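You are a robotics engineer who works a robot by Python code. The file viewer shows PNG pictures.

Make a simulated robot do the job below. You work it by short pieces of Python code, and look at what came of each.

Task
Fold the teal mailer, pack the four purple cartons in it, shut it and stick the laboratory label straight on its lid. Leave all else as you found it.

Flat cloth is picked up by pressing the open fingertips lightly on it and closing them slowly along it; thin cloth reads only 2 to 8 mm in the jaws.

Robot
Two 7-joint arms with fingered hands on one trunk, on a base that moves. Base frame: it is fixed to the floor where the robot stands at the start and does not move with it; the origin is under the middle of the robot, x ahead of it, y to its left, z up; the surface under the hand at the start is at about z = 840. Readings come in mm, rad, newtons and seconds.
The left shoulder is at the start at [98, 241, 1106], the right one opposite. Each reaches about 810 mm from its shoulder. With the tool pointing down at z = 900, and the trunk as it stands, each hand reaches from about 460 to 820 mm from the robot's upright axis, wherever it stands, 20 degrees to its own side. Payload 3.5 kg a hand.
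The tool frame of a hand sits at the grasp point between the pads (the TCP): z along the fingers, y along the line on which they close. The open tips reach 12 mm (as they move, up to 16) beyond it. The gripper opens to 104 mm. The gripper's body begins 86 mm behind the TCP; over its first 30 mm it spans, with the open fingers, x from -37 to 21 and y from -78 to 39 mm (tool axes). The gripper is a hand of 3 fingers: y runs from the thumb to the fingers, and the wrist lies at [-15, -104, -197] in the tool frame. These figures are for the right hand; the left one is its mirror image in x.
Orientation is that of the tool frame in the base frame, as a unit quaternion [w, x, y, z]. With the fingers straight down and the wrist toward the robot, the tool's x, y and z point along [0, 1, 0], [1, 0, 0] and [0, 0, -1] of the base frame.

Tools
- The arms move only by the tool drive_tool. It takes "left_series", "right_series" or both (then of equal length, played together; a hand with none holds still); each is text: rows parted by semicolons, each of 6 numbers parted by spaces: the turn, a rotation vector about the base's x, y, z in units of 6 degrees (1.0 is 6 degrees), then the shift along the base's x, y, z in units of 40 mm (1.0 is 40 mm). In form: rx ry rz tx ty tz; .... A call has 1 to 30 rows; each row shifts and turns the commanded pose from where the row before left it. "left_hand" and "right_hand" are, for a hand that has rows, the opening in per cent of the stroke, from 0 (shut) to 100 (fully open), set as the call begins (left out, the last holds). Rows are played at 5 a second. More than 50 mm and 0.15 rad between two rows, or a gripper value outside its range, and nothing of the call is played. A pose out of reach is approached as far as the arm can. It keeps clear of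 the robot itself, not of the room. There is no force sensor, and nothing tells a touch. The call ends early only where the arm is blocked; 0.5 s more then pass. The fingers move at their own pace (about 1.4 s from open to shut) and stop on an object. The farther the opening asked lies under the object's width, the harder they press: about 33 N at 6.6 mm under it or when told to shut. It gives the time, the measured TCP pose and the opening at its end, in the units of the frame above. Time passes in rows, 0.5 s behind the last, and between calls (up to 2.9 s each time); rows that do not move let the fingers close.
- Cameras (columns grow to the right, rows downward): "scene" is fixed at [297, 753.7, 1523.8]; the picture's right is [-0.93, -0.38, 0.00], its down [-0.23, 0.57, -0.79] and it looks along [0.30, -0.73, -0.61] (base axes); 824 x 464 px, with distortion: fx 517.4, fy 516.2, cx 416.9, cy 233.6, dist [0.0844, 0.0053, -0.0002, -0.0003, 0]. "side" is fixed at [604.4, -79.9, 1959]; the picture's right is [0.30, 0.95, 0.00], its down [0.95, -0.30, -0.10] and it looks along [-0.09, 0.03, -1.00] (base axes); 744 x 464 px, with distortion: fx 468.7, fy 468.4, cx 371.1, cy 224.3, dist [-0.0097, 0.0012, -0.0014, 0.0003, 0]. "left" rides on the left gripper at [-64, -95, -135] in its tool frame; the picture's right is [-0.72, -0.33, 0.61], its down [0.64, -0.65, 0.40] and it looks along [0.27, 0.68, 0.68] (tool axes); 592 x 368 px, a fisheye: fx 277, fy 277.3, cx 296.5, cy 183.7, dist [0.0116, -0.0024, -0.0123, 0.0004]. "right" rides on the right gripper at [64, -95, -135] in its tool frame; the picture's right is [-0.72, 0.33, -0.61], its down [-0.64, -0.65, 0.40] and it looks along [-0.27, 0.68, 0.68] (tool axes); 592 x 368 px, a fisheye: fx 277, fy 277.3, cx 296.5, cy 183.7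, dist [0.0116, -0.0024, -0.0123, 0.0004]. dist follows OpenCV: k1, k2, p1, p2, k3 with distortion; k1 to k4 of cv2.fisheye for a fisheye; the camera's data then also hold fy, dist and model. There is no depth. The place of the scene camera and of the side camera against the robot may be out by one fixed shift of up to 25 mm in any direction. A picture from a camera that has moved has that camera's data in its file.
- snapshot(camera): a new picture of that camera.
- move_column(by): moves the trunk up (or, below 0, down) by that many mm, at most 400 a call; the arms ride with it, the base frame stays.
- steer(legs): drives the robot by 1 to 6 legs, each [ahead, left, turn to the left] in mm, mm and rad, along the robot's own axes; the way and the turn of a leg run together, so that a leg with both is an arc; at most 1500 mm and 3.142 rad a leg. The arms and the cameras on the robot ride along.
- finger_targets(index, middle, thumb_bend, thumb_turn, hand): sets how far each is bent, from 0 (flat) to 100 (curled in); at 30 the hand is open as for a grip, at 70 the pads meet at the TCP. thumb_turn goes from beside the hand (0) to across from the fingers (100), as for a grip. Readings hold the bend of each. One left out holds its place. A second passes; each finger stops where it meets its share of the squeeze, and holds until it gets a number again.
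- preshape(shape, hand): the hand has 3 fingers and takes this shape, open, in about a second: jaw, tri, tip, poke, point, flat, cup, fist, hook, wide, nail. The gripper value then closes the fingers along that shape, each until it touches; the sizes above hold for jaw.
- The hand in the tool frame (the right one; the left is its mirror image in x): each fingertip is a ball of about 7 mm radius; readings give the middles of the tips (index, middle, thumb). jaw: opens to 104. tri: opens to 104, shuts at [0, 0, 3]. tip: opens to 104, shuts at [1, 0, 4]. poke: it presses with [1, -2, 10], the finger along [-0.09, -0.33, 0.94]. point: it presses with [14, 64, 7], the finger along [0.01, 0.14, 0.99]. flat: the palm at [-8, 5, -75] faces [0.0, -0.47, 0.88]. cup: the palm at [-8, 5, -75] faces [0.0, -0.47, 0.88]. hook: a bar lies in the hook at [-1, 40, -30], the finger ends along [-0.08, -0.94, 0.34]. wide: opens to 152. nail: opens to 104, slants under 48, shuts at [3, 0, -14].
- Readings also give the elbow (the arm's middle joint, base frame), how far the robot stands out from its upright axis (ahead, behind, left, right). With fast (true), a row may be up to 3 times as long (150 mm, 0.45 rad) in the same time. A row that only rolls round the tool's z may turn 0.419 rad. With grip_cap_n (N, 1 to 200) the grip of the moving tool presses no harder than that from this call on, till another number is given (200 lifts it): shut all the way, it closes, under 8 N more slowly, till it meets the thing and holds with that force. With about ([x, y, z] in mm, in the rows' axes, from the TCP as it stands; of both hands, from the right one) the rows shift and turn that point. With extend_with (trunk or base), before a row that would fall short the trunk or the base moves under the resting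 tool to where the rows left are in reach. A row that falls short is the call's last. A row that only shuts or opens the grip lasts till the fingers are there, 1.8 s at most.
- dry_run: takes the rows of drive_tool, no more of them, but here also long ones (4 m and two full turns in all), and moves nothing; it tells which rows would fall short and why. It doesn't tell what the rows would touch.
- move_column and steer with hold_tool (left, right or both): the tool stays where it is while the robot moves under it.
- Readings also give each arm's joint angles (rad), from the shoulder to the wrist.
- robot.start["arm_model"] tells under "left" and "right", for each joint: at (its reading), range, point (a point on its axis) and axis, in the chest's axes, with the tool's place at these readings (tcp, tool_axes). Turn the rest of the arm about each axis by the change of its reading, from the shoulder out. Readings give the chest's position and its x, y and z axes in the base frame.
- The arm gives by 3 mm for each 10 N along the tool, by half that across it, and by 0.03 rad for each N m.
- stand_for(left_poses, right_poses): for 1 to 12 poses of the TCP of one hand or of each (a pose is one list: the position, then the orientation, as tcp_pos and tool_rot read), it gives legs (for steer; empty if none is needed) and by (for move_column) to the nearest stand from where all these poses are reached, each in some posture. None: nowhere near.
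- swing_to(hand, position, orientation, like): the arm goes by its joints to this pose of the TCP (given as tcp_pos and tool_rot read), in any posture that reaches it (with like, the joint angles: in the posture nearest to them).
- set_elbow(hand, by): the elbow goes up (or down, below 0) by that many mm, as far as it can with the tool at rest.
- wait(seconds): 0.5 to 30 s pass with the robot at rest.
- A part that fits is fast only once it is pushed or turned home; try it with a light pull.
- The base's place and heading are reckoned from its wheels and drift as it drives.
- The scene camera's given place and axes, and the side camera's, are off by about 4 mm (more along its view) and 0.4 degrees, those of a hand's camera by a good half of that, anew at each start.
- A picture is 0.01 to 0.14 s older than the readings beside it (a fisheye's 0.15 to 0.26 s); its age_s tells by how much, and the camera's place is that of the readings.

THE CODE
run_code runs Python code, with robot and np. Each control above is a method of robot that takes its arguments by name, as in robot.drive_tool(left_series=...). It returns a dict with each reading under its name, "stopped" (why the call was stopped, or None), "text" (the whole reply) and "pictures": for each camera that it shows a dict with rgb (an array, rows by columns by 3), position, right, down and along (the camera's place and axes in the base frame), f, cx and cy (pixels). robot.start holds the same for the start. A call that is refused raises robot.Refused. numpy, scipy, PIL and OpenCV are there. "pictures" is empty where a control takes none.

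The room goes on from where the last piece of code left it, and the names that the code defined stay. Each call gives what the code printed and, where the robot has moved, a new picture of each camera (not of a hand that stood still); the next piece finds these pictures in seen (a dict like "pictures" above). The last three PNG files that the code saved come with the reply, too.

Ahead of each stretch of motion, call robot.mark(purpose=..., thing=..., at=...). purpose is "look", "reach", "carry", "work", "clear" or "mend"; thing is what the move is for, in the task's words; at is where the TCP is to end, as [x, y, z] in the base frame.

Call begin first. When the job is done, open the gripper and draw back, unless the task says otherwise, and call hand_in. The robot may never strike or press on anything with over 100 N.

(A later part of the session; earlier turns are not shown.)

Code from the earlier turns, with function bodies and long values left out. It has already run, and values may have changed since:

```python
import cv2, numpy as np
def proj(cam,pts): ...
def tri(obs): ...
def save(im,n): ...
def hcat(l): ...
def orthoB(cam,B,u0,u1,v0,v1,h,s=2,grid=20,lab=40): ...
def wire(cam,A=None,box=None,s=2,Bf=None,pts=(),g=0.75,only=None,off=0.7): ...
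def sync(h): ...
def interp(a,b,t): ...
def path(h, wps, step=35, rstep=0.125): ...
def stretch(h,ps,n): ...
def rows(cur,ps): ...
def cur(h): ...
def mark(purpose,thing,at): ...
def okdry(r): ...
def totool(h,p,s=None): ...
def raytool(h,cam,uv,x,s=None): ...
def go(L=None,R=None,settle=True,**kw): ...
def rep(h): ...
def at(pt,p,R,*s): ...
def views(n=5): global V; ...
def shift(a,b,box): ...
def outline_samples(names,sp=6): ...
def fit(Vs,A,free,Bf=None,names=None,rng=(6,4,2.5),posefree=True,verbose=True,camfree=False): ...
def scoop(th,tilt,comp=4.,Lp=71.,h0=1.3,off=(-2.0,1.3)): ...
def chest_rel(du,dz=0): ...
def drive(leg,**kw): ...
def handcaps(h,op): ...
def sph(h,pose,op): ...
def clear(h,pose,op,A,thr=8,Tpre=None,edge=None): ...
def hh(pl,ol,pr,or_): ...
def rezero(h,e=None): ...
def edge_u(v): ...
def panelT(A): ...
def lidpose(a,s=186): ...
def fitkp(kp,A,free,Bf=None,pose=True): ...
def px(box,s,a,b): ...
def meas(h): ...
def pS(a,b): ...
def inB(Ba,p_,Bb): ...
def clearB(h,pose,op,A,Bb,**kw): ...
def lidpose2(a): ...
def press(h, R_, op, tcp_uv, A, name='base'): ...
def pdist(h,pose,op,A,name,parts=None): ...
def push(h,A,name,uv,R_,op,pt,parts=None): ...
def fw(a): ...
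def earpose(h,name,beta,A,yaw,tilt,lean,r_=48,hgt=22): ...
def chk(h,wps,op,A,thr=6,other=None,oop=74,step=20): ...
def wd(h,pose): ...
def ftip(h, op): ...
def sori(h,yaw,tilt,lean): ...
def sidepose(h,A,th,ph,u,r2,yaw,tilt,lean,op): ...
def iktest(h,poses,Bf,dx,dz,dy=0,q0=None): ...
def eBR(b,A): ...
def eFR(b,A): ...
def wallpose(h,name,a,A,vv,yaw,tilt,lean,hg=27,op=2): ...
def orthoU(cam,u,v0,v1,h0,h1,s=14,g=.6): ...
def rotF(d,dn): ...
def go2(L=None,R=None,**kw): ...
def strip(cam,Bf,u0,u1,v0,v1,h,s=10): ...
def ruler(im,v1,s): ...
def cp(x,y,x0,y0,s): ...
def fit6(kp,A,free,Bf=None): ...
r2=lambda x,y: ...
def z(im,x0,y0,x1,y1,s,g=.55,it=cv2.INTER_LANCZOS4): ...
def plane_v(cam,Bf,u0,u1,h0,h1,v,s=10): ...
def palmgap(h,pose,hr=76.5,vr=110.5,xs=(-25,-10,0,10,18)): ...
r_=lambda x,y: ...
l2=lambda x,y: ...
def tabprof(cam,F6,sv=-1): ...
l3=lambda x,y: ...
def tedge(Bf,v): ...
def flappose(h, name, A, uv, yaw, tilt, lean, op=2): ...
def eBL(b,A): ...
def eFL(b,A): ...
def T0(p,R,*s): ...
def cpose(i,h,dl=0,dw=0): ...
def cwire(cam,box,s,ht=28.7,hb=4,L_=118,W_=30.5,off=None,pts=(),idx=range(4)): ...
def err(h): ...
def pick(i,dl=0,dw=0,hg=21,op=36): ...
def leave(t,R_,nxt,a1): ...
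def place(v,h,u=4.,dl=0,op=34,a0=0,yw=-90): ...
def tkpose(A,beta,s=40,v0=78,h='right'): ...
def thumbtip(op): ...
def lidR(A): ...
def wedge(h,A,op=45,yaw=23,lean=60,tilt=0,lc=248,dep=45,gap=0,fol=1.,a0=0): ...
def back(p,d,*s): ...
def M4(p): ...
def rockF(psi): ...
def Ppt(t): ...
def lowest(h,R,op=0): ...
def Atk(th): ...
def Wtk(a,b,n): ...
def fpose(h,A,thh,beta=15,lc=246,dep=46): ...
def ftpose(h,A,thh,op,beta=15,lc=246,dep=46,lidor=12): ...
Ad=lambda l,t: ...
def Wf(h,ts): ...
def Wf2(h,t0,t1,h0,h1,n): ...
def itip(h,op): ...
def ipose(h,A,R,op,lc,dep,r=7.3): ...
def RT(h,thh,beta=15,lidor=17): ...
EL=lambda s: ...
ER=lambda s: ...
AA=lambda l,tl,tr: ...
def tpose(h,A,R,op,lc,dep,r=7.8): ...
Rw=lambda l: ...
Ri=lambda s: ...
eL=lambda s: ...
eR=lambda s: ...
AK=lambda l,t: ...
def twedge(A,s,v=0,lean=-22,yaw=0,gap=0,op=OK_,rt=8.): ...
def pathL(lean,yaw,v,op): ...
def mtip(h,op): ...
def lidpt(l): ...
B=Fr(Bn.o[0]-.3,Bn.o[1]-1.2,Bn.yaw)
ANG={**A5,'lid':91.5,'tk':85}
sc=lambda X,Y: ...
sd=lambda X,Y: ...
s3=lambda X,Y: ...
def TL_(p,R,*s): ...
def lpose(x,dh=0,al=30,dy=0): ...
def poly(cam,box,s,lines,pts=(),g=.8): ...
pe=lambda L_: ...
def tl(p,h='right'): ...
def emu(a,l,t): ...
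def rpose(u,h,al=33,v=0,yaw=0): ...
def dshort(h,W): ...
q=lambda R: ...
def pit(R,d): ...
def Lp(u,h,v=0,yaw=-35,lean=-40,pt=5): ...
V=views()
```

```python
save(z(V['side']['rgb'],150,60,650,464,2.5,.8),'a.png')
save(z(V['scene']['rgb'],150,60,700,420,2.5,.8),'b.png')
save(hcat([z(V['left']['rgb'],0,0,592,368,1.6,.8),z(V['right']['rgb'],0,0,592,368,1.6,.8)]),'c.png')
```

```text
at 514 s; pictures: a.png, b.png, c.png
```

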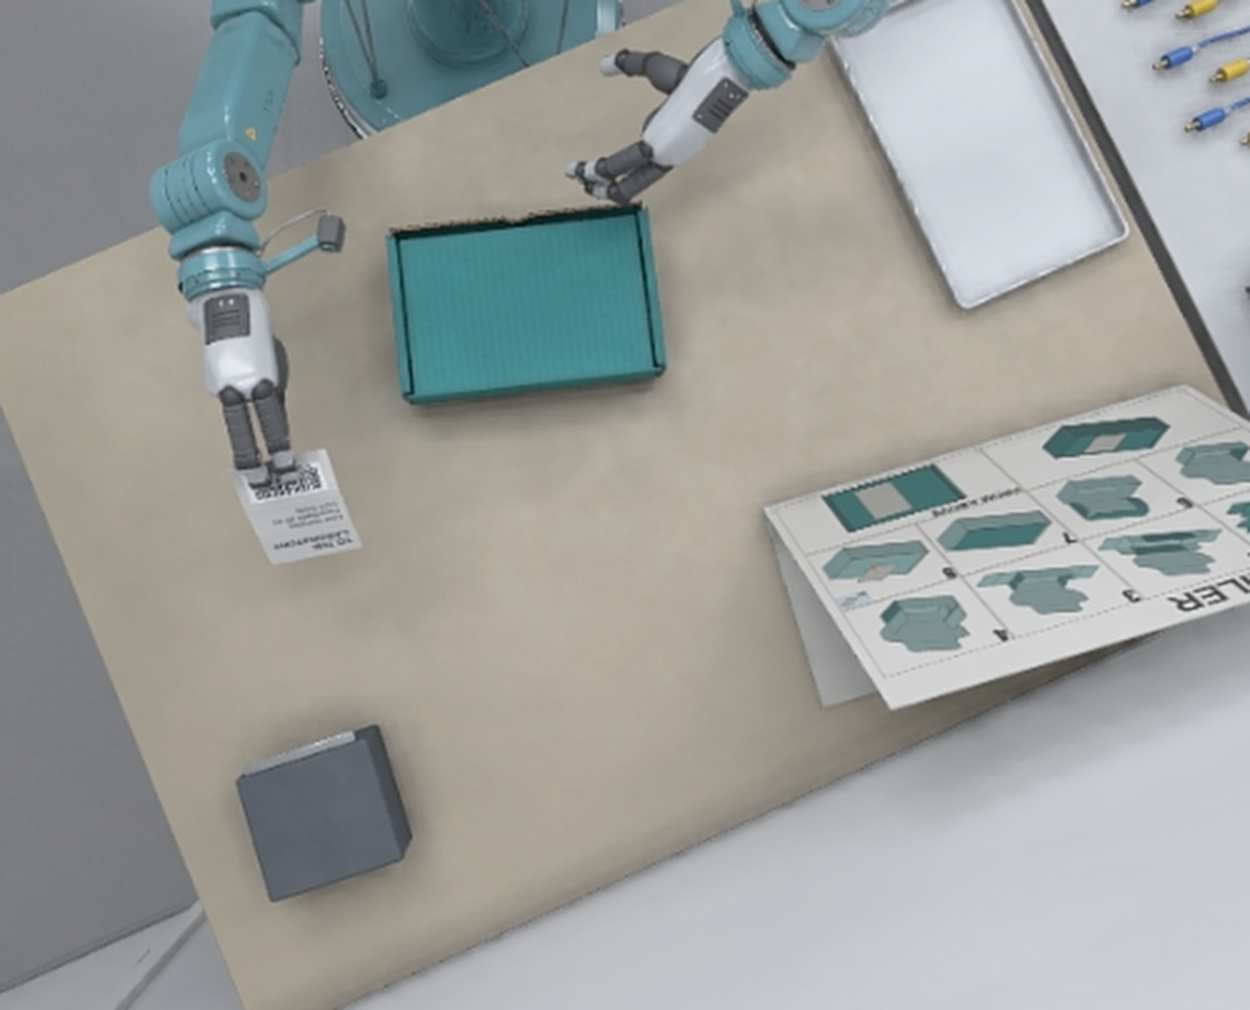

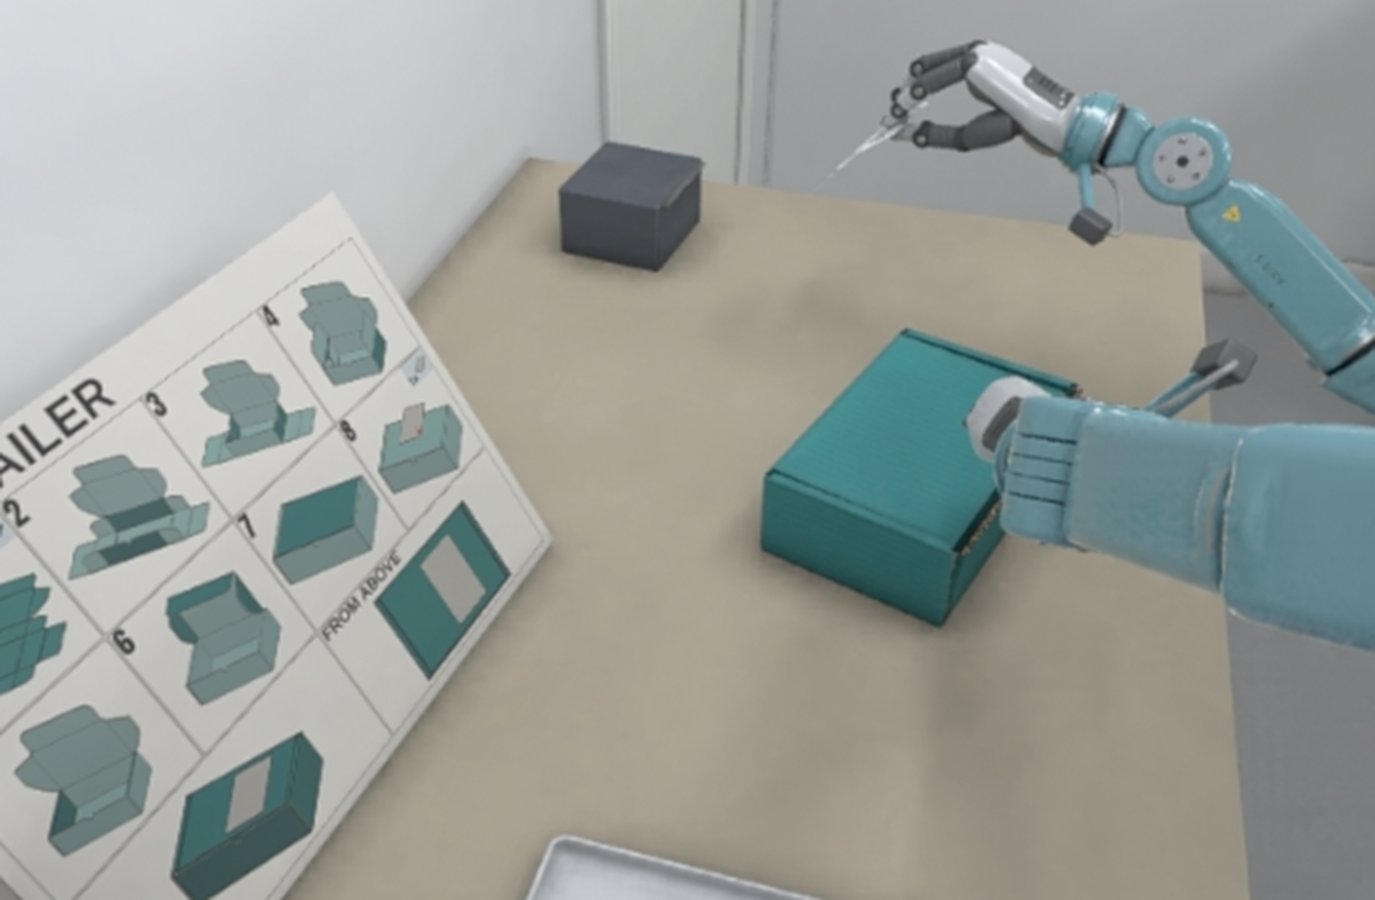

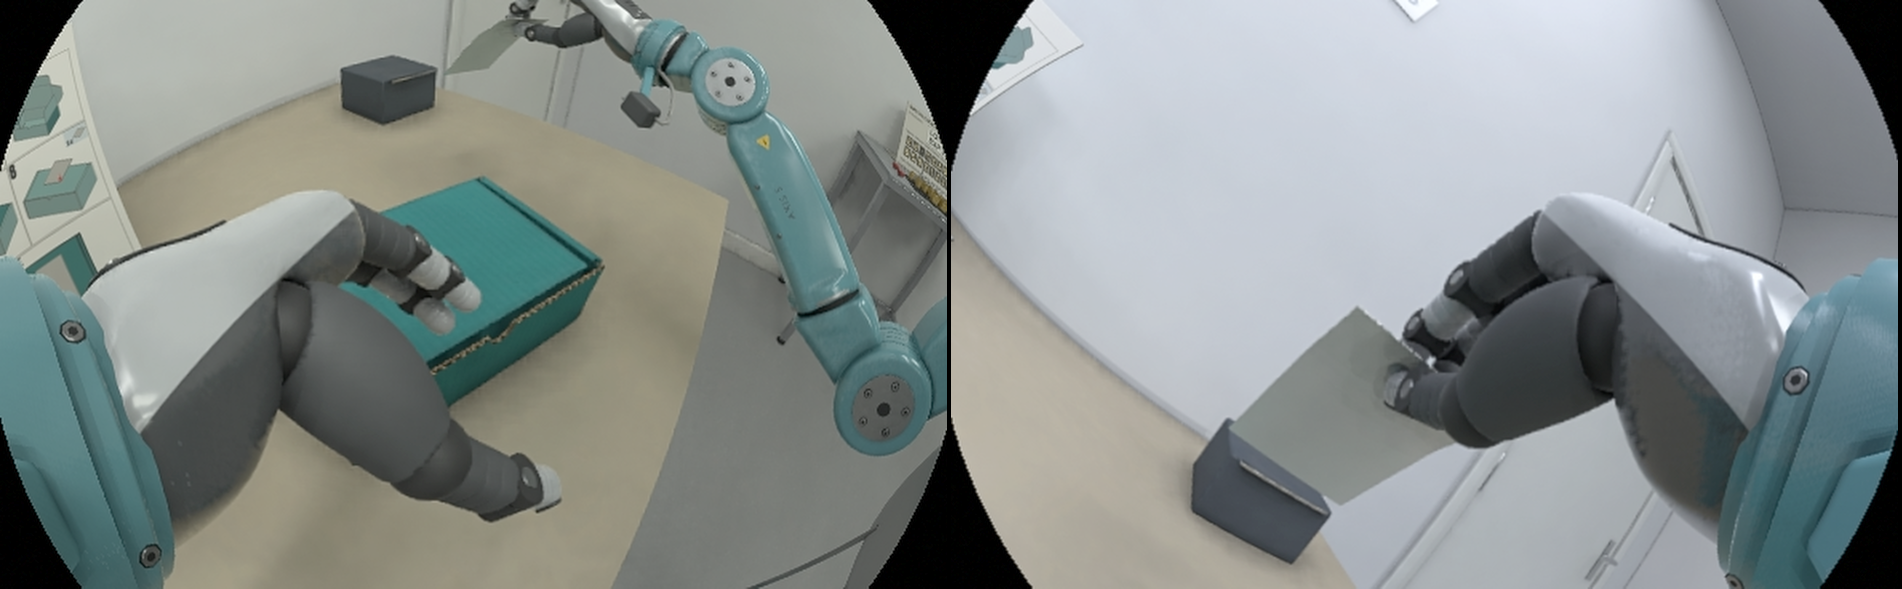

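```python
c=cur('right'); v1=(c[0]+[0,0,-22],pit(c[1],-24),30); hv=rpose(-5,180,24); v2=((v1[0]+hv[0])/2,interp(v1,rpose(-5,180,8),.5)[1],35)
WR=[v1,v2,(*hv,35),(*rpose(-8,162,28),20)]
print(dshort('right',WR))
for lw in [Lp(20,135,130,yaw=-15,lean=-40,pt=15),Lp(25,135,110,yaw=-15,lean=-40,pt=15)]:
    WL=[(*lw,30)]
    print(dshort('left',WL))
    print(hh(lw,0,rpose(-8,162,28),0),hh(lw,0,rpose(-38,91,33),0))
    chk('left',WL,lambda t:75*(1-t),ANG,thr=15)
pl=path('left',WL);pr=path('right',WR);print(len(pl),len(pr))
def locp(p): return (B.l(p[0]),B.R.T@p[1])
for i in range(len(pr)):
    a=locp(pl[min(i,len(pl)-1)]);b=locp(pr[i]);print(i,a[0].round(),b[0].round(),hh(a,max(0,75-15*i),b,0))
go(L=WL,R=WR,dry=True,pad='hold')
```

```text
13: every row is in reach
6: every row is in reach
('i', 'i', 107.1) ('i', 'i', 115.7)
chk 6 {}
6: every row is in reach
('i', 'i', 90.1) ('t', 'i', 100.2)
chk 6 {}
6 13
0 [-106.   86.  145.] [ 137. -198.  200.] ('i', 'cam', 187.7)
1 [-80.  91. 143.] [ 137. -198.  194.] ('i', 'cam', 193.1)
2 [-54.  96. 141.] [ 137. -198.  189.] ('i', 'cam', 200.2)
3 [-28. 101. 139.] [ 137. -198.  183.] ('i', 'cam', 209.2)
4 [ -1. 105. 137.] [ 119. -173.  183.] ('i', 'cam', 193.1)
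5 [ 25. 110. 135.] [ 101. -148.  183.] ('i', 'cam', 183.9)
6 [ 25. 110. 135.] [  83. -123.  182.] ('t', 'cam', 167.5)
7 [ 25. 110. 135.] [ 65. -98. 182.] ('t', 'cam', 153.2)
8 [ 25. 110. 135.] [ 47. -73. 182.] ('t', 'cam', 145.8)
9 [ 25. 110. 135.] [ 29. -48. 182.] ('i', 'i', 137.3)
10 [ 25. 110. 135.] [ 10. -23. 181.] ('i', 'i', 115.1)
11 [ 25. 110. 135.] [ -8.   2. 181.] ('i', 'i', 96.1)
12 [ 25. 110. 135.] [-11.   2. 163.] ('i', 'i', 90.1)
dry 13 rows: every row is in reach
left fingertips at the last pose, as now bent (base frame): [[497.0, 18.0, 988.0], [506.0, 28.0, 978.0], [421.0, 64.0, 962.0]]
right fingertips at the last pose, as now bent (base frame): [[411.0, -46.0, 1010.0], [408.0, -63.0, 1010.0], [404.0, -51.0, 1001.0]]
at 514 s; pictures: scene, side
```

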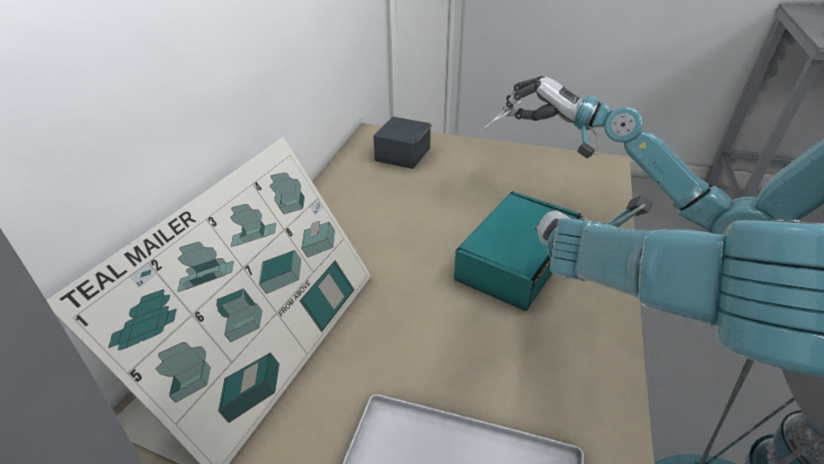

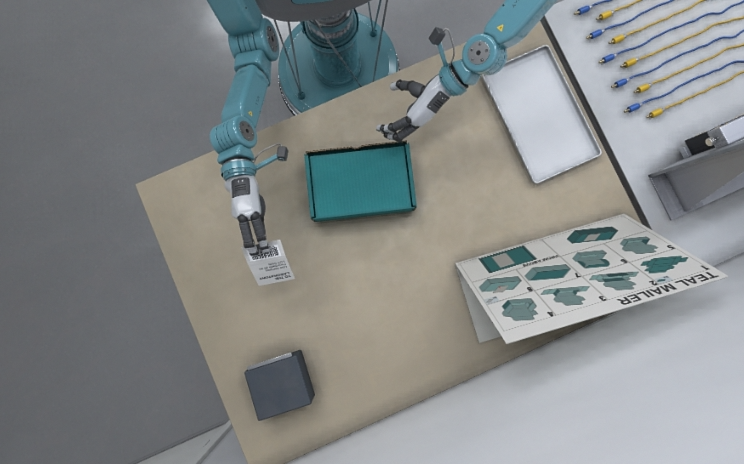

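```python
mark('carry','laboratory label',rpose(-8,162,28)[0])
r=go(L=WL,R=WR,lh=0,pad='hold',grip_cap_n=12)
V=views()
save(z(V['side']['rgb'],270,90,480,260,5,.8),'a.png')
save(z(V['scene']['rgb'],420,120,680,320,4.5,.8),'b.png')
save(hcat([z(V['left']['rgb'],0,0,592,368,1.6,.8),z(V['right']['rgb'],0,0,592,368,1.6,.8)]),'c.png')
```

```text
left err [-1.5 -5.   0.8] [-0.3  0.2 -0.4] fkerr [-0.5 -4.1  0.4] ft [[-6.8, 2.6, 4.1], [10.9, 1.2, 2.5], [1.0, -4.1, 1.3]]
left tcp [ 23.5 105.  135.8] open 0.0 tips [[23.6, 96.7, 137.2], [28.6, 111.1, 127.9], [20.1, 106.0, 133.2]] q [1.744, 0.487, -2.053, 1.312, -0.141, 0.248, 2.473]
right err [-3.1 -1.3  4.3] [ 0.3 -0.1 -0.2] fkerr [-1.7  0.9  3.6] ft [[4.8, 4.1, 1.9], [-12.1, 5.1, 3.0], [-0.3, -6.2, 2.1]]
right tcp [-13.8   0.7 167.7] open 0.1 tips [[-10.2, 5.5, 170.5], [-8.8, -11.4, 170.7], [-14.8, 0.5, 161.2]] q [0.312, 0.016, -0.737, 1.887, -1.318, -0.983, 1.154]
at 518 s; pictures: scene, right, left, side, a.png, b.png, c.png
```

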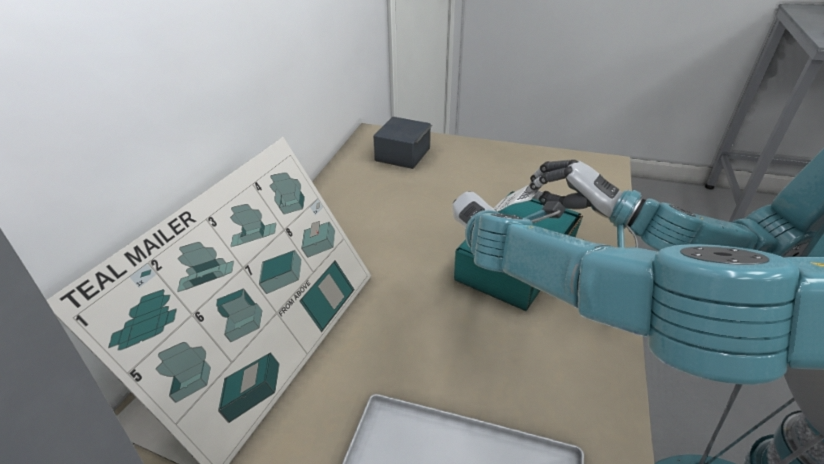

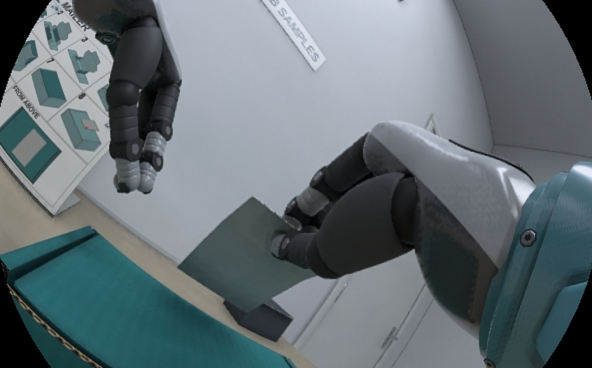

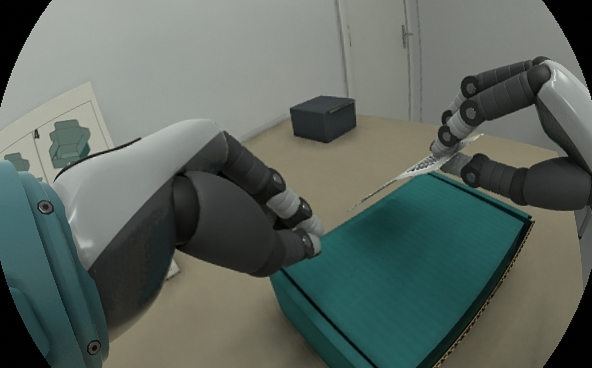

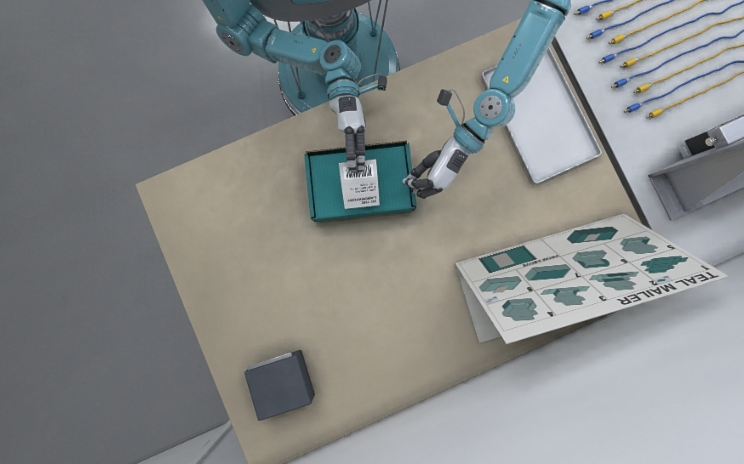

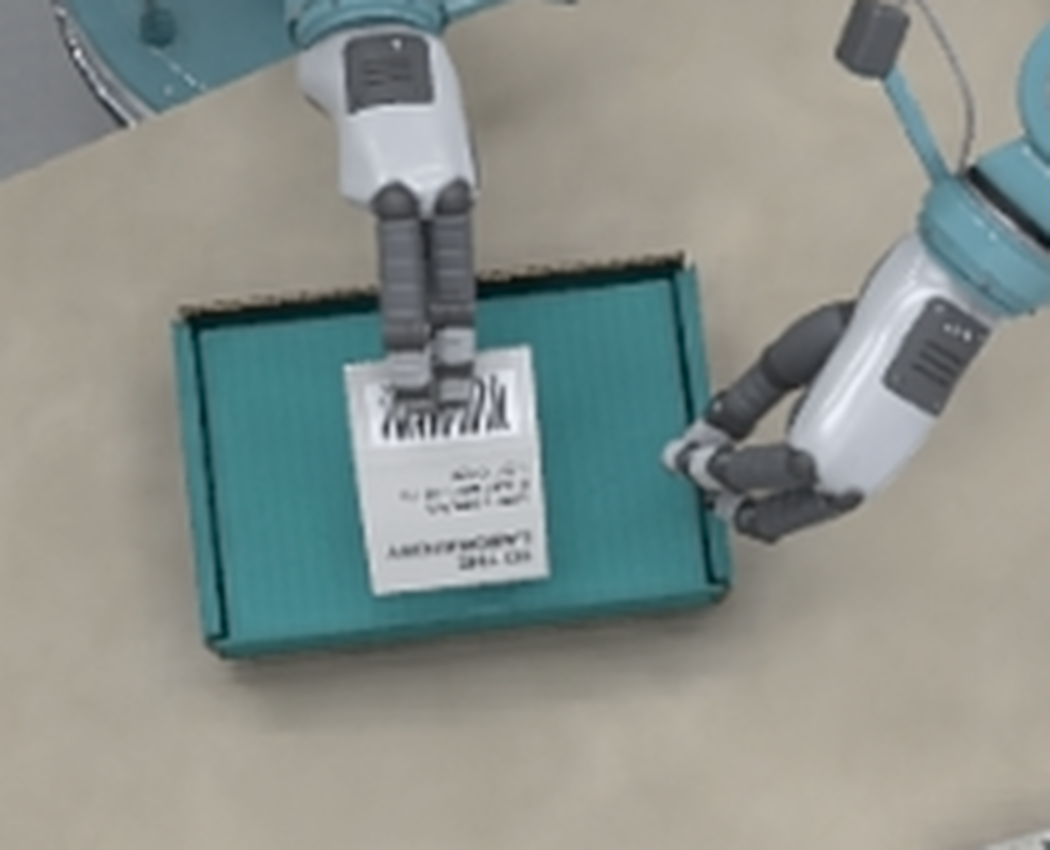

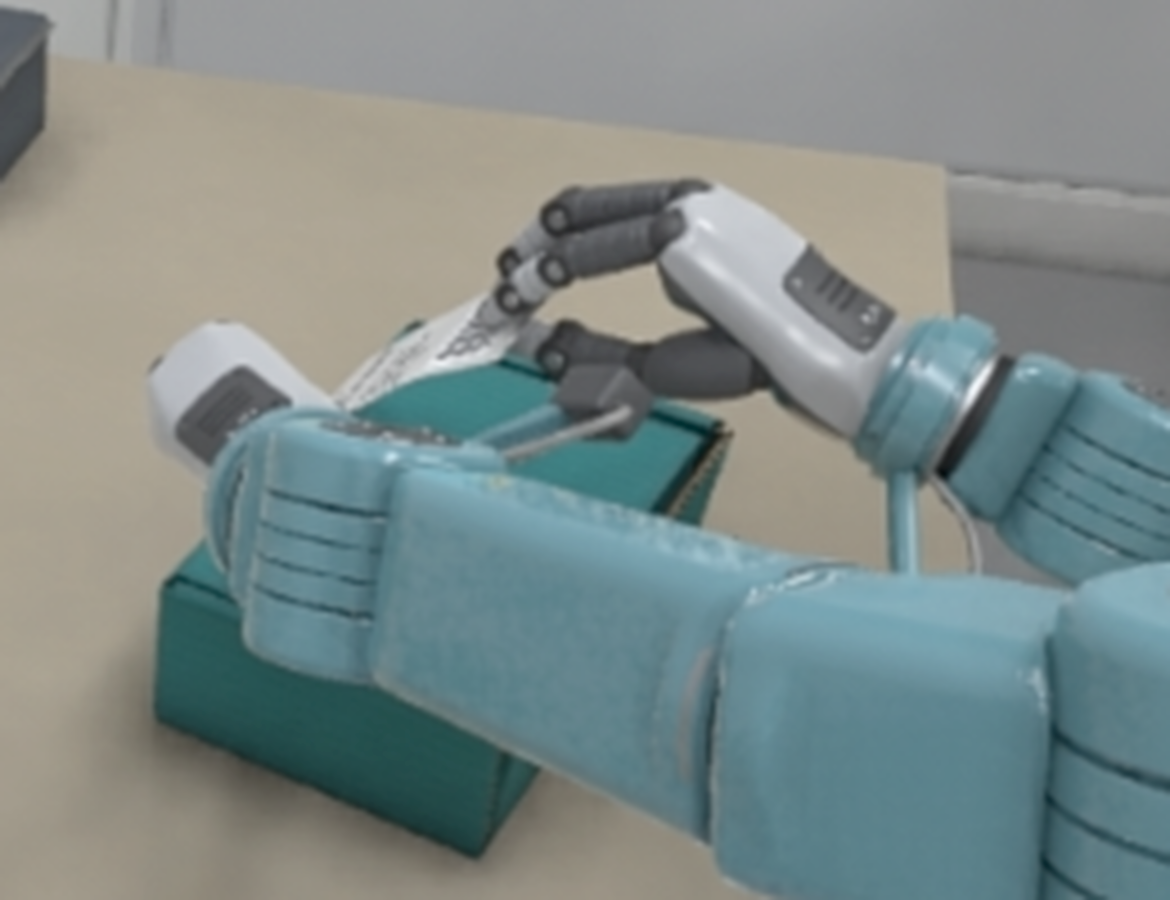

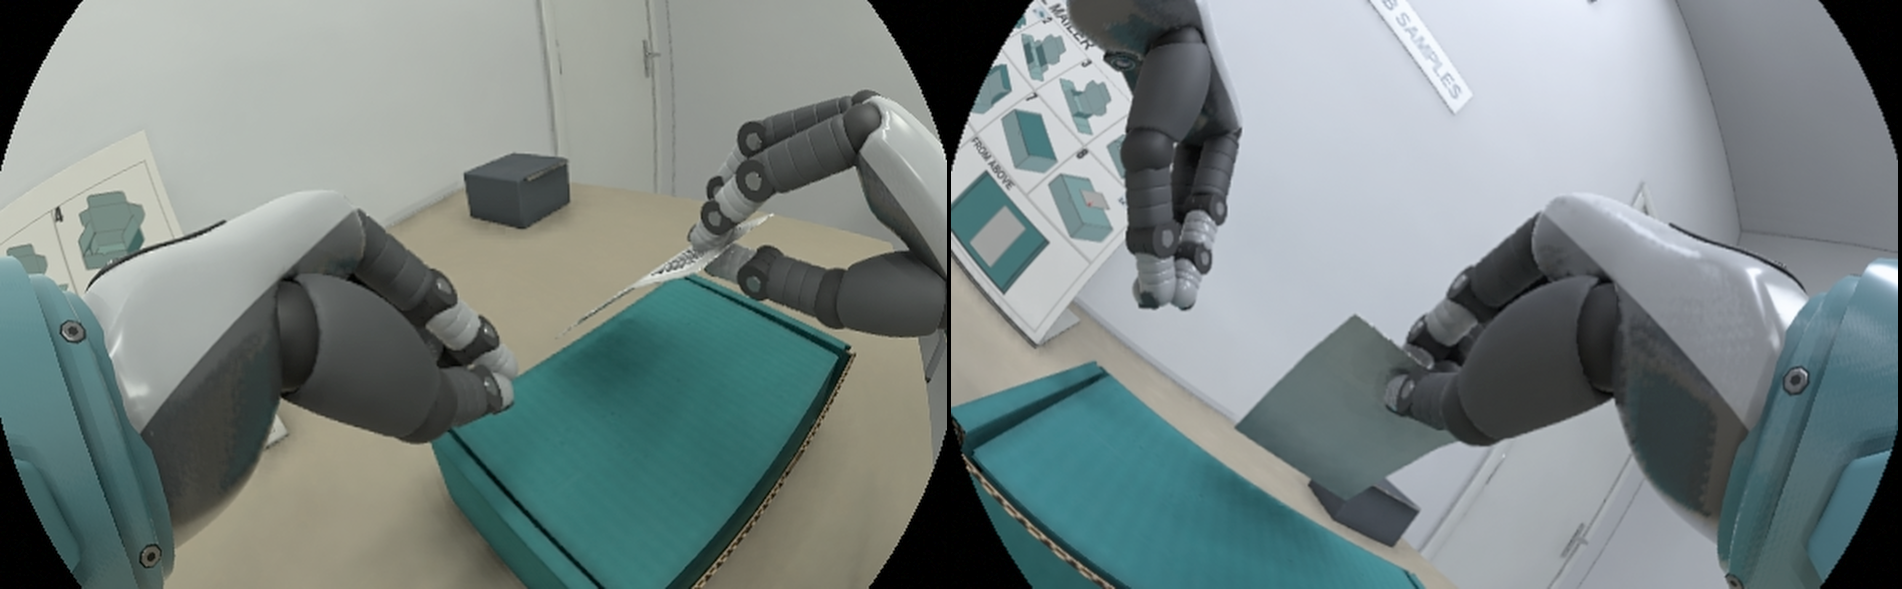

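```python
V=views(8)
save(hcat([orthoB(V['side'],B,-100,110,-140,140,74,s=3.4),orthoB(V['side'],B,-100,110,-140,140,100,s=3.4)]),'a.png')
save(hcat([z(V['right']['rgb'],150,170,330,330,5,.6),z(V['left']['rgb'],330,110,510,270,5,.7)]),'b.png')
save(z(V['side']['rgb'],330,150,390,220,14,.9),'c.png')
```

```text
at 518 s; pictures: a.png, b.png, c.png
```

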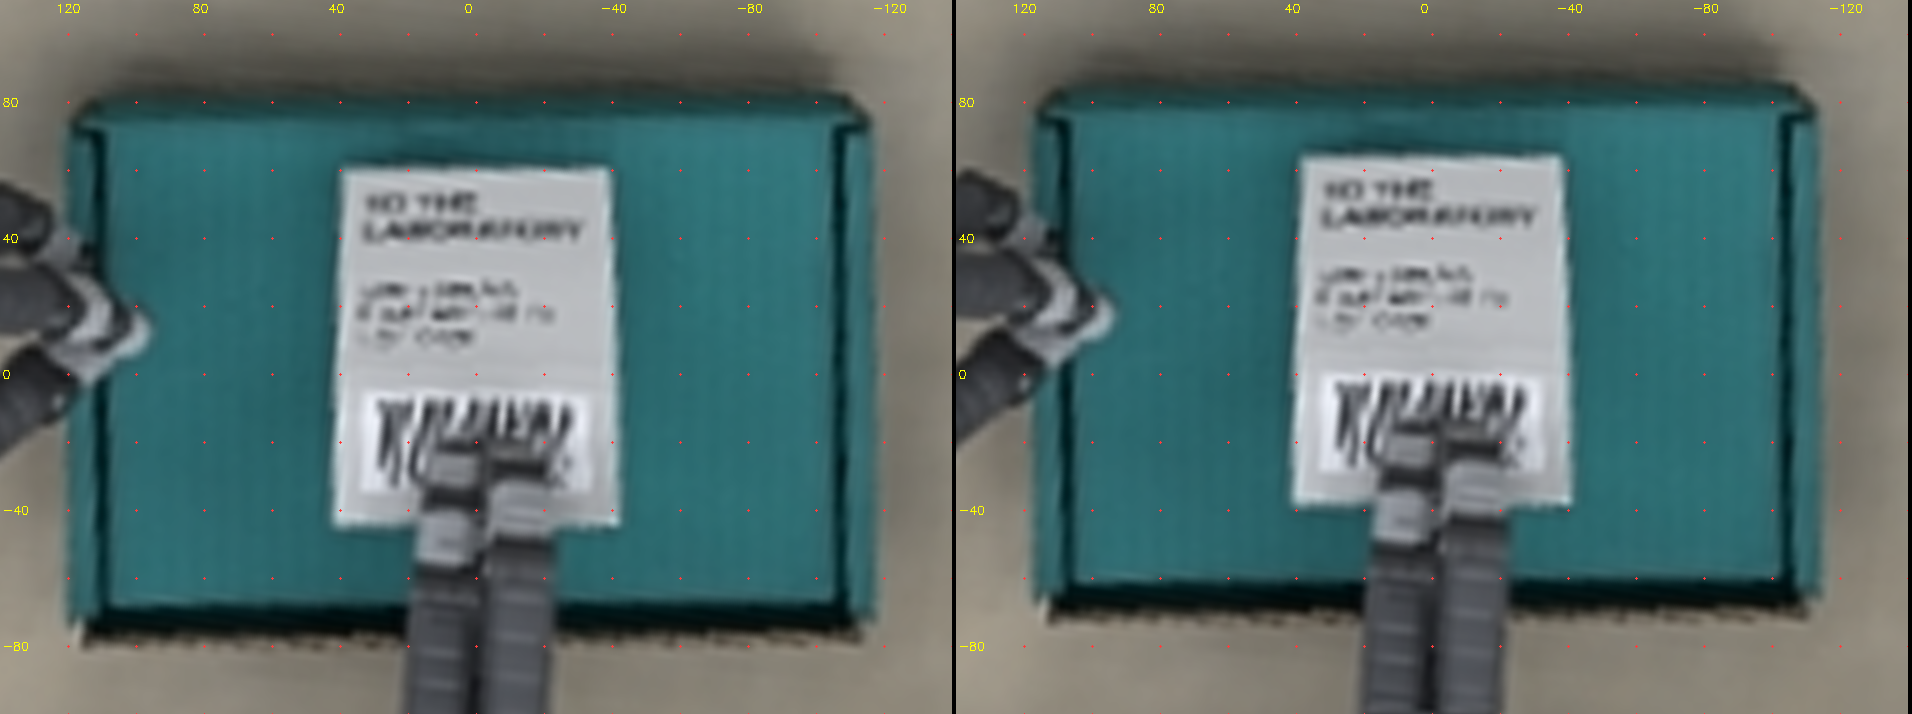

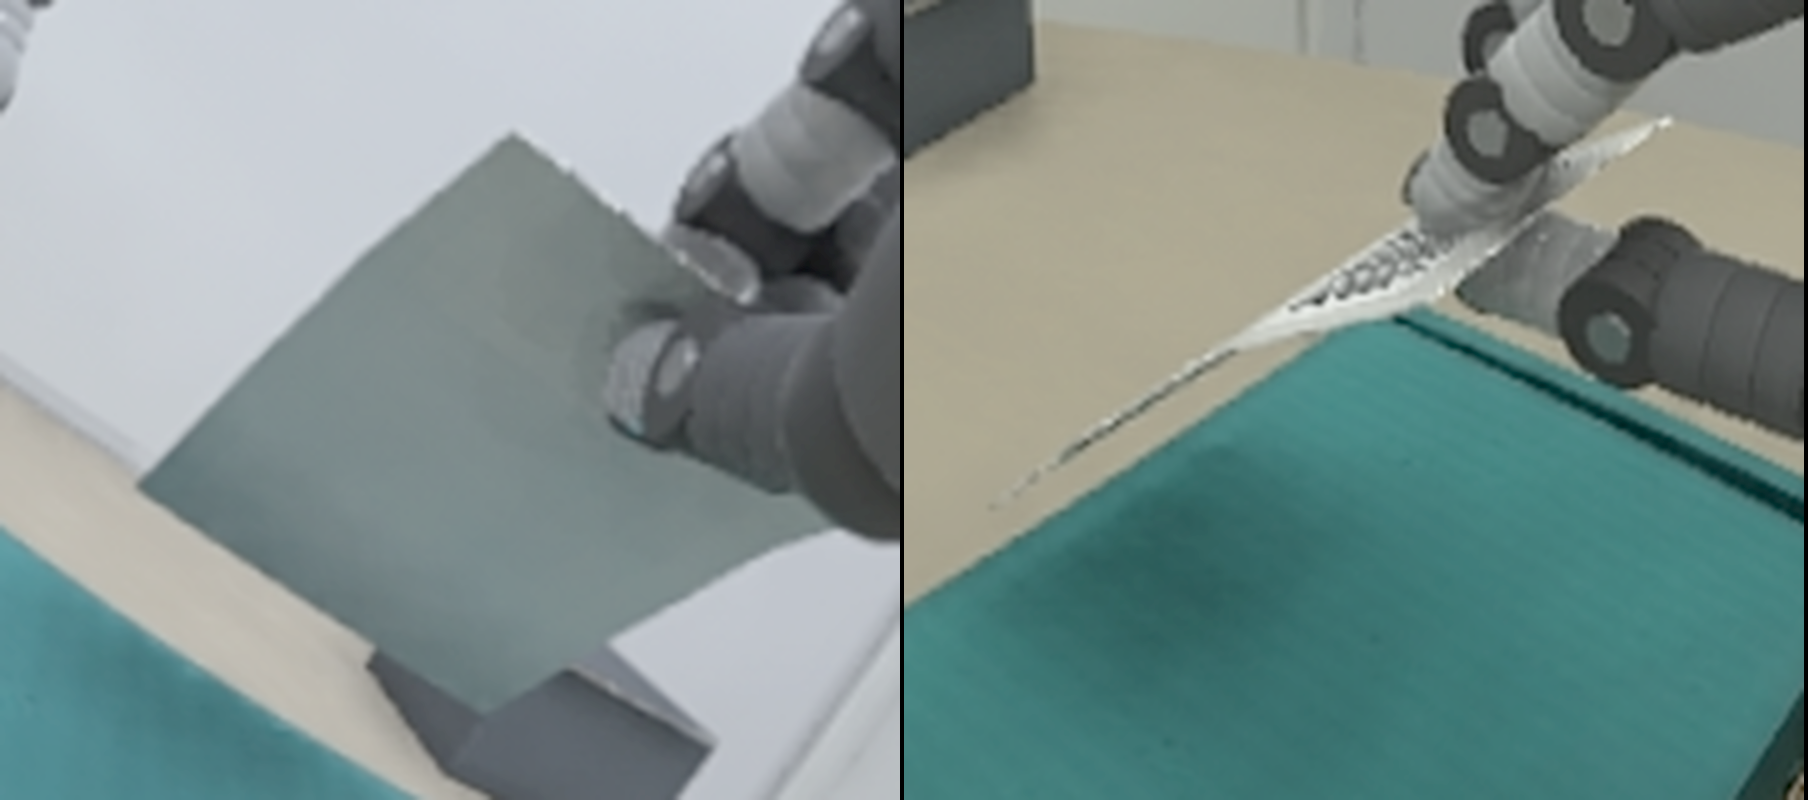

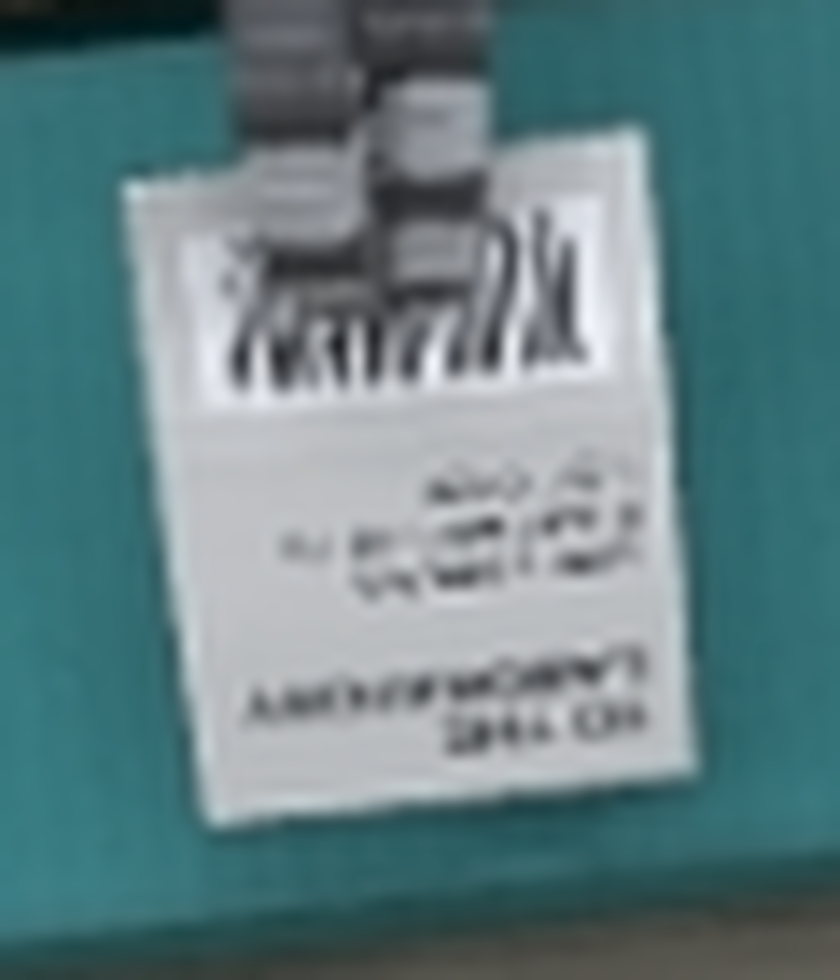

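```python
cs={'fl':((379.5,204.6),(176.9,266.7)),'fr':((344.3,208.6),(246.5,312.7)),'nl':((375.4,158.6),(252.1,195.7))}
for k,(a,b) in cs.items():
    p,e=tri([(V['side'],a),(V['right'],b)]);print(k,B.l(p).round(1),e)
p,e=tri([(V['side'],cs['fl'][0]),(V['right'],cs['fl'][1]),(V['left'],(330+(990-904)/5-.5,110+508/5-.5))]);print('fl3',B.l(p).round(1),e)
p,e=tri([(V['side'],(338.4,162.7)),(V['left'],(330+(1672-904)/5-.5,110+120/5-.5))]);print('nr',B.l(p).round(1),e)
def samp(cam,P):
    uv=proj(cam,B.w(P)).astype(np.float32);return cv2.remap(cam['rgb'].astype(np.float32),uv[...,0],uv[...,1],cv2.INTER_CUBIC)
def edge_u(cam,us,vs,h,ch,sgn):
    X,Y=np.meshgrid(us,vs,indexing='ij');I=samp(cam,np.stack([X,Y,np.full_like(X,h)],-1))@np.array(ch)
    g=sgn*np.gradient(I,axis=0);g=np.clip(g-0.3*g.max(0),0,None);e=(g*us[:,None]).sum(0)/g.sum(0);k=np.polyfit(vs,e,1);return round(k[1],1),round(-np.degrees(k[0]),2)
def edge_v(cam,us,vs,h,ch,sgn):
    X,Y=np.meshgrid(us,vs,indexing='ij');I=samp(cam,np.stack([X,Y,np.full_like(X,h)],-1))@np.array(ch)
    g=sgn*np.gradient(I,axis=1);g=np.clip(g-0.3*g.max(1)[:,None],0,None);e=(g*vs[None]).sum(1)/g.sum(1);k=np.polyfit(us,e,1);return round(k[1],1),round(np.degrees(k[0]),2)
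S=V['side'];A_=np.arange
print('lid front',edge_u(S,A_(-72,-62,.25),np.r_[A_(-98,-35,1.),A_(30,100,1.)],74,[0,1,0],1))
print('box rear (foot)',edge_u(S,A_(70,84,.25),A_(-90,90,1.),0,[1,0,0],1))
print('lid right',edge_v(S,A_(-60,65,1.),A_(-107,-98,.25),74,[0,1,0],1))
print('lid left',edge_v(S,np.r_[A_(-60,-25,1.),A_(45,68,1.)],A_(101,110,.25),74,[0,1,0],-1))
print('label far',edge_u(S,A_(56,70,.25),A_(-32,32,1.),95,[1,0,0],-1))
print('label near',edge_u(S,A_(-30,-16,.25),np.r_[A_(-36,-26,1.),A_(20,33,1.)],168,[1,0,0],1))
```

```text
fl [63.1 37.6 96.5] [array([-0.7, -0. ]), array([-1.4, -1.1])]
fr [ 63.4 -39.3  96.6] [array([-0.6, -0.2]), array([-1.2, -0.7])]
nl [-21.3  37.8 172.5] [array([-0.3, -0. ]), array([-0.7, -0.6])]
fl3 [62.5 37.1 96.8] [array([-0.9, -0.3]), array([-0.8, -0.8]), array([-1.3,  0.4])]
nr [-21.1 -37.7 172.3] [array([-0.1, -0.1]), array([-0.4,  0. ])]
lid front (np.float64(-67.4), np.float64(0.32))
box rear (foot) (np.float64(76.0), np.float64(0.4))
lid right (np.float64(-104.9), np.float64(0.14))
lid left (np.float64(108.3), np.float64(0.4))
label far (np.float64(63.3), np.float64(-0.26))
label near (np.float64(-22.0), np.float64(-0.21))
at 518 s; pictures: none, as the robot has not moved
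```

```python
def rp(u,d,al,v=2,yaw=.5): return rpose(u+2.5,74+d-4,al,v=v,yaw=yaw)
WR=[(*rp(-12.9,78,28),12),(*rp(-12.9,70,28),8),(*rp(-21,60,29),14),(*rp(-27.7,50,30),14),(*rp(-33.7,35,32),10)]
W2=[(*rp(-37.3,21,33),8)]
print(dshort('right',WR+W2))
for w in WR+W2: print(w[0].round(),w[0][2]+lowest('right',w[1],0)[0][2],lowest('right',w[1],0),clear('right',w[:2],0,ANG,12))
mark('carry','laboratory label',WR[-1][0])
r=go(R=WR)
V=views(6)
save(orthoB(V['side'],B,-100,110,-140,140,74,s=3.4),'a.png')
save(hcat([z(V['left']['rgb'],280,90,592,368,3,.8),z(V['right']['rgb'],60,90,372,368,3,.7)]),'c.png')
```

```text
9: every row is in reach
[-13.   4. 149.] 98.06776289984978 (array([-222.62633805,  -16.94340179,  -51.34065179]), 'wr') {}
[-13.   4. 141.] 90.06776289984978 (array([-222.62633805,  -16.94340179,  -51.34065179]), 'wr') {}
[-21.   4. 131.] 84.00147450677028 (array([-222.58090427,  -16.9430053 ,  -47.45295435]), 'wr') {}
[-28.   4. 122.] 77.93335800641843 (array([-222.46763032,  -16.94201677,  -43.56664199]), 'wr') {}
[-34.   4. 107.] 70.78685084637266 (array([-222.03772057,  -16.93826501,  -35.80290695]), 'wr') {}
[-37.   4.  93.] 60.706067936681336 (array([-221.72121572,  -16.93550291,  -31.92784917]), 'wr') {'F': ('t', 6.2, 'in'), 'lid': ('t', 1.1, 'out'), 'tk': ('t', 5.0, 'in')}
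right err [-3.5 -0.9  3.4] [ 0.4 -0.2 -0. ] fkerr [-1.4  0.9  2.4] ft [[6.8, 4.1, 3.7], [-11.4, 6.1, 3.3], [-0.4, -5.5, 1.7]]
right tcp [-37.2   3.  110. ] open 0.1 tips [[-32.0, 9.9, 111.6], [-31.1, -8.3, 113.4], [-38.7, 2.7, 104.4]] q [0.302, 0.106, -0.867, 1.829, -1.316, -1.105, 1.302]
at 520 s; pictures: scene, right, side, a.png, c.png
```

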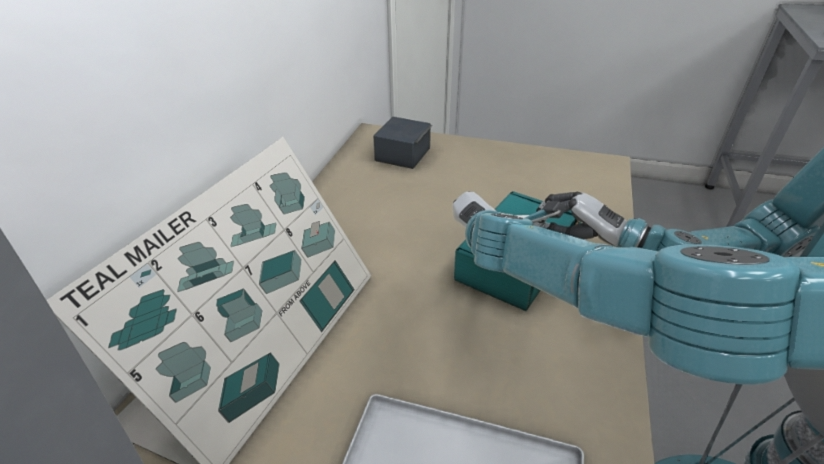

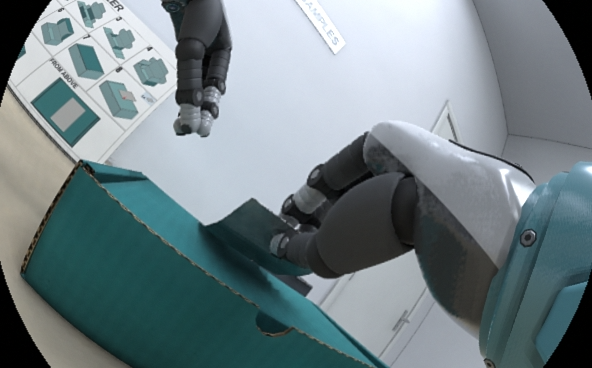

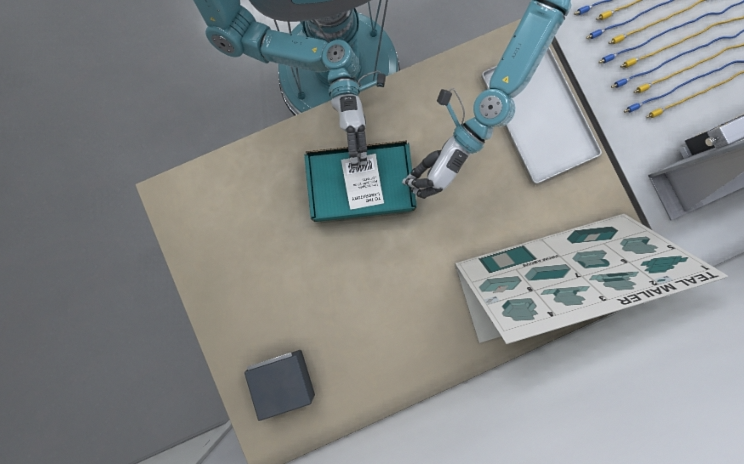

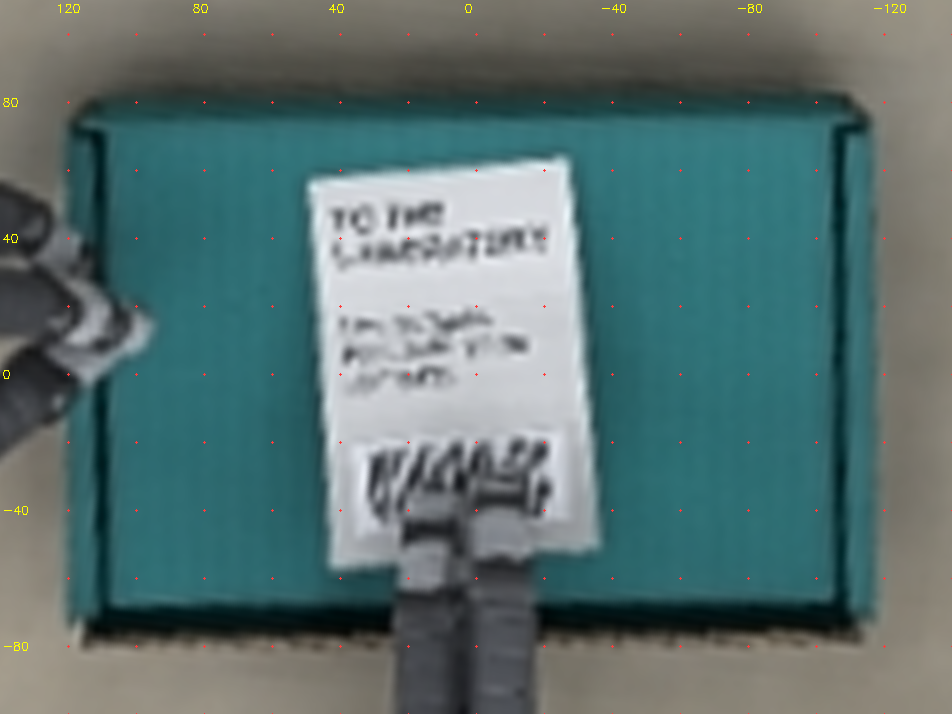

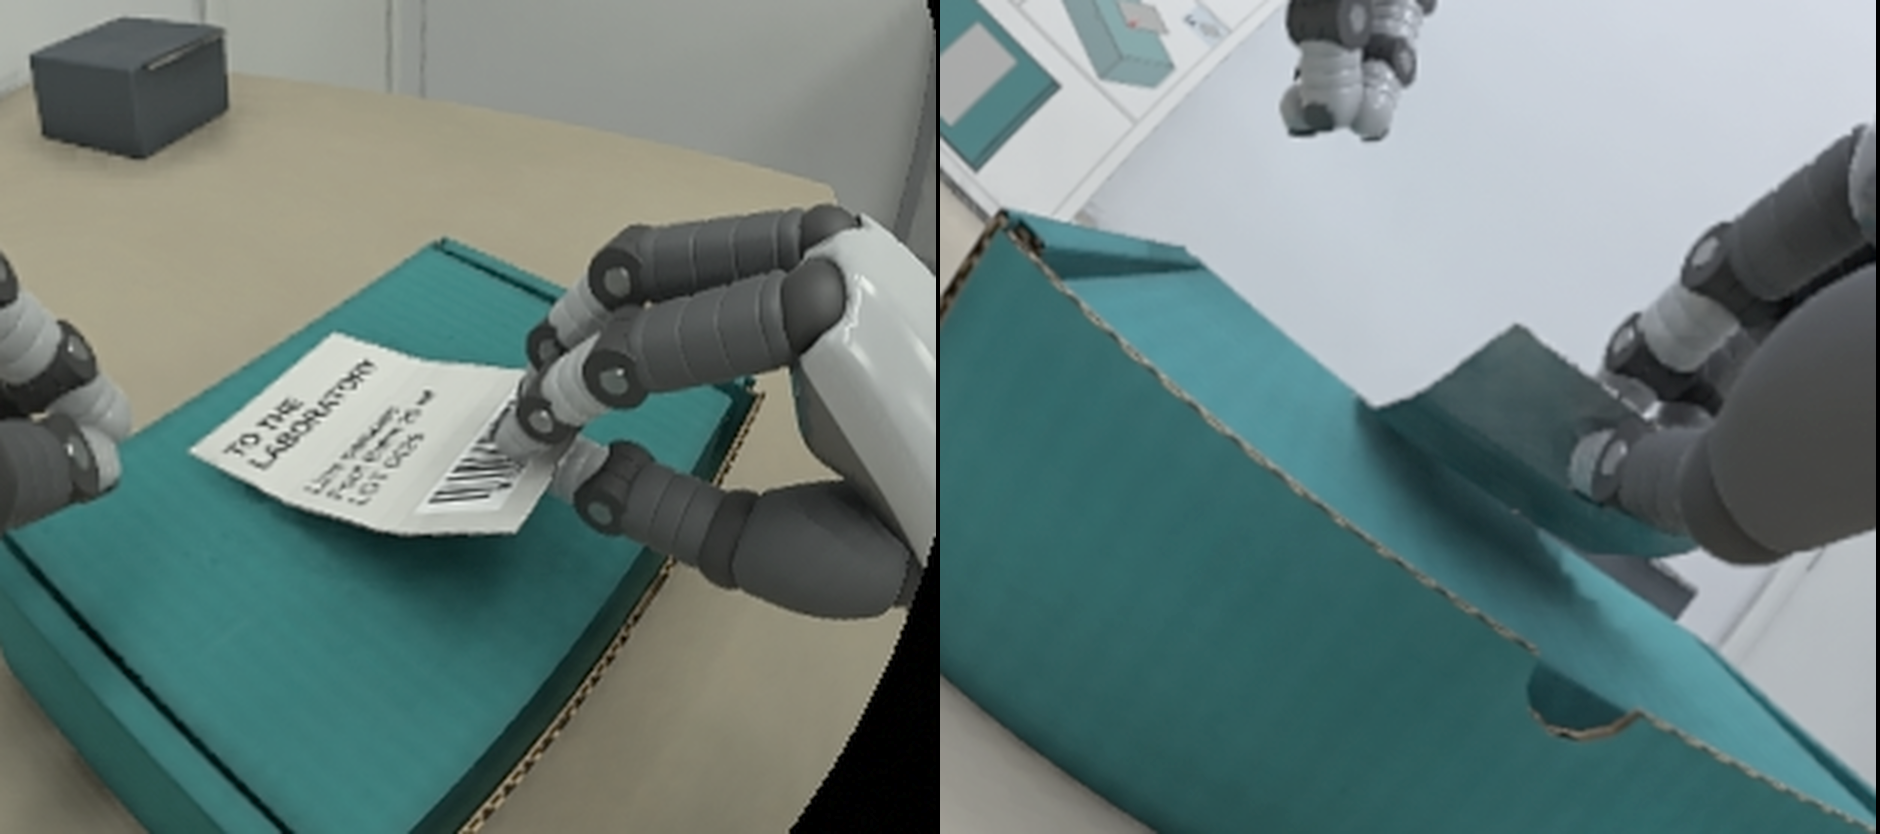

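```python
V=views(10)
save(z(V['left']['rgb'],330,185,480,285,12,.8),'a.png')
save(z(V['side']['rgb'],330,145,395,220,13,.9),'b.png')
save(z(V['right']['rgb'],180,185,330,305,10,.5),'c.png')
```

```text
at 520 s; pictures: a.png, b.png, c.png
```

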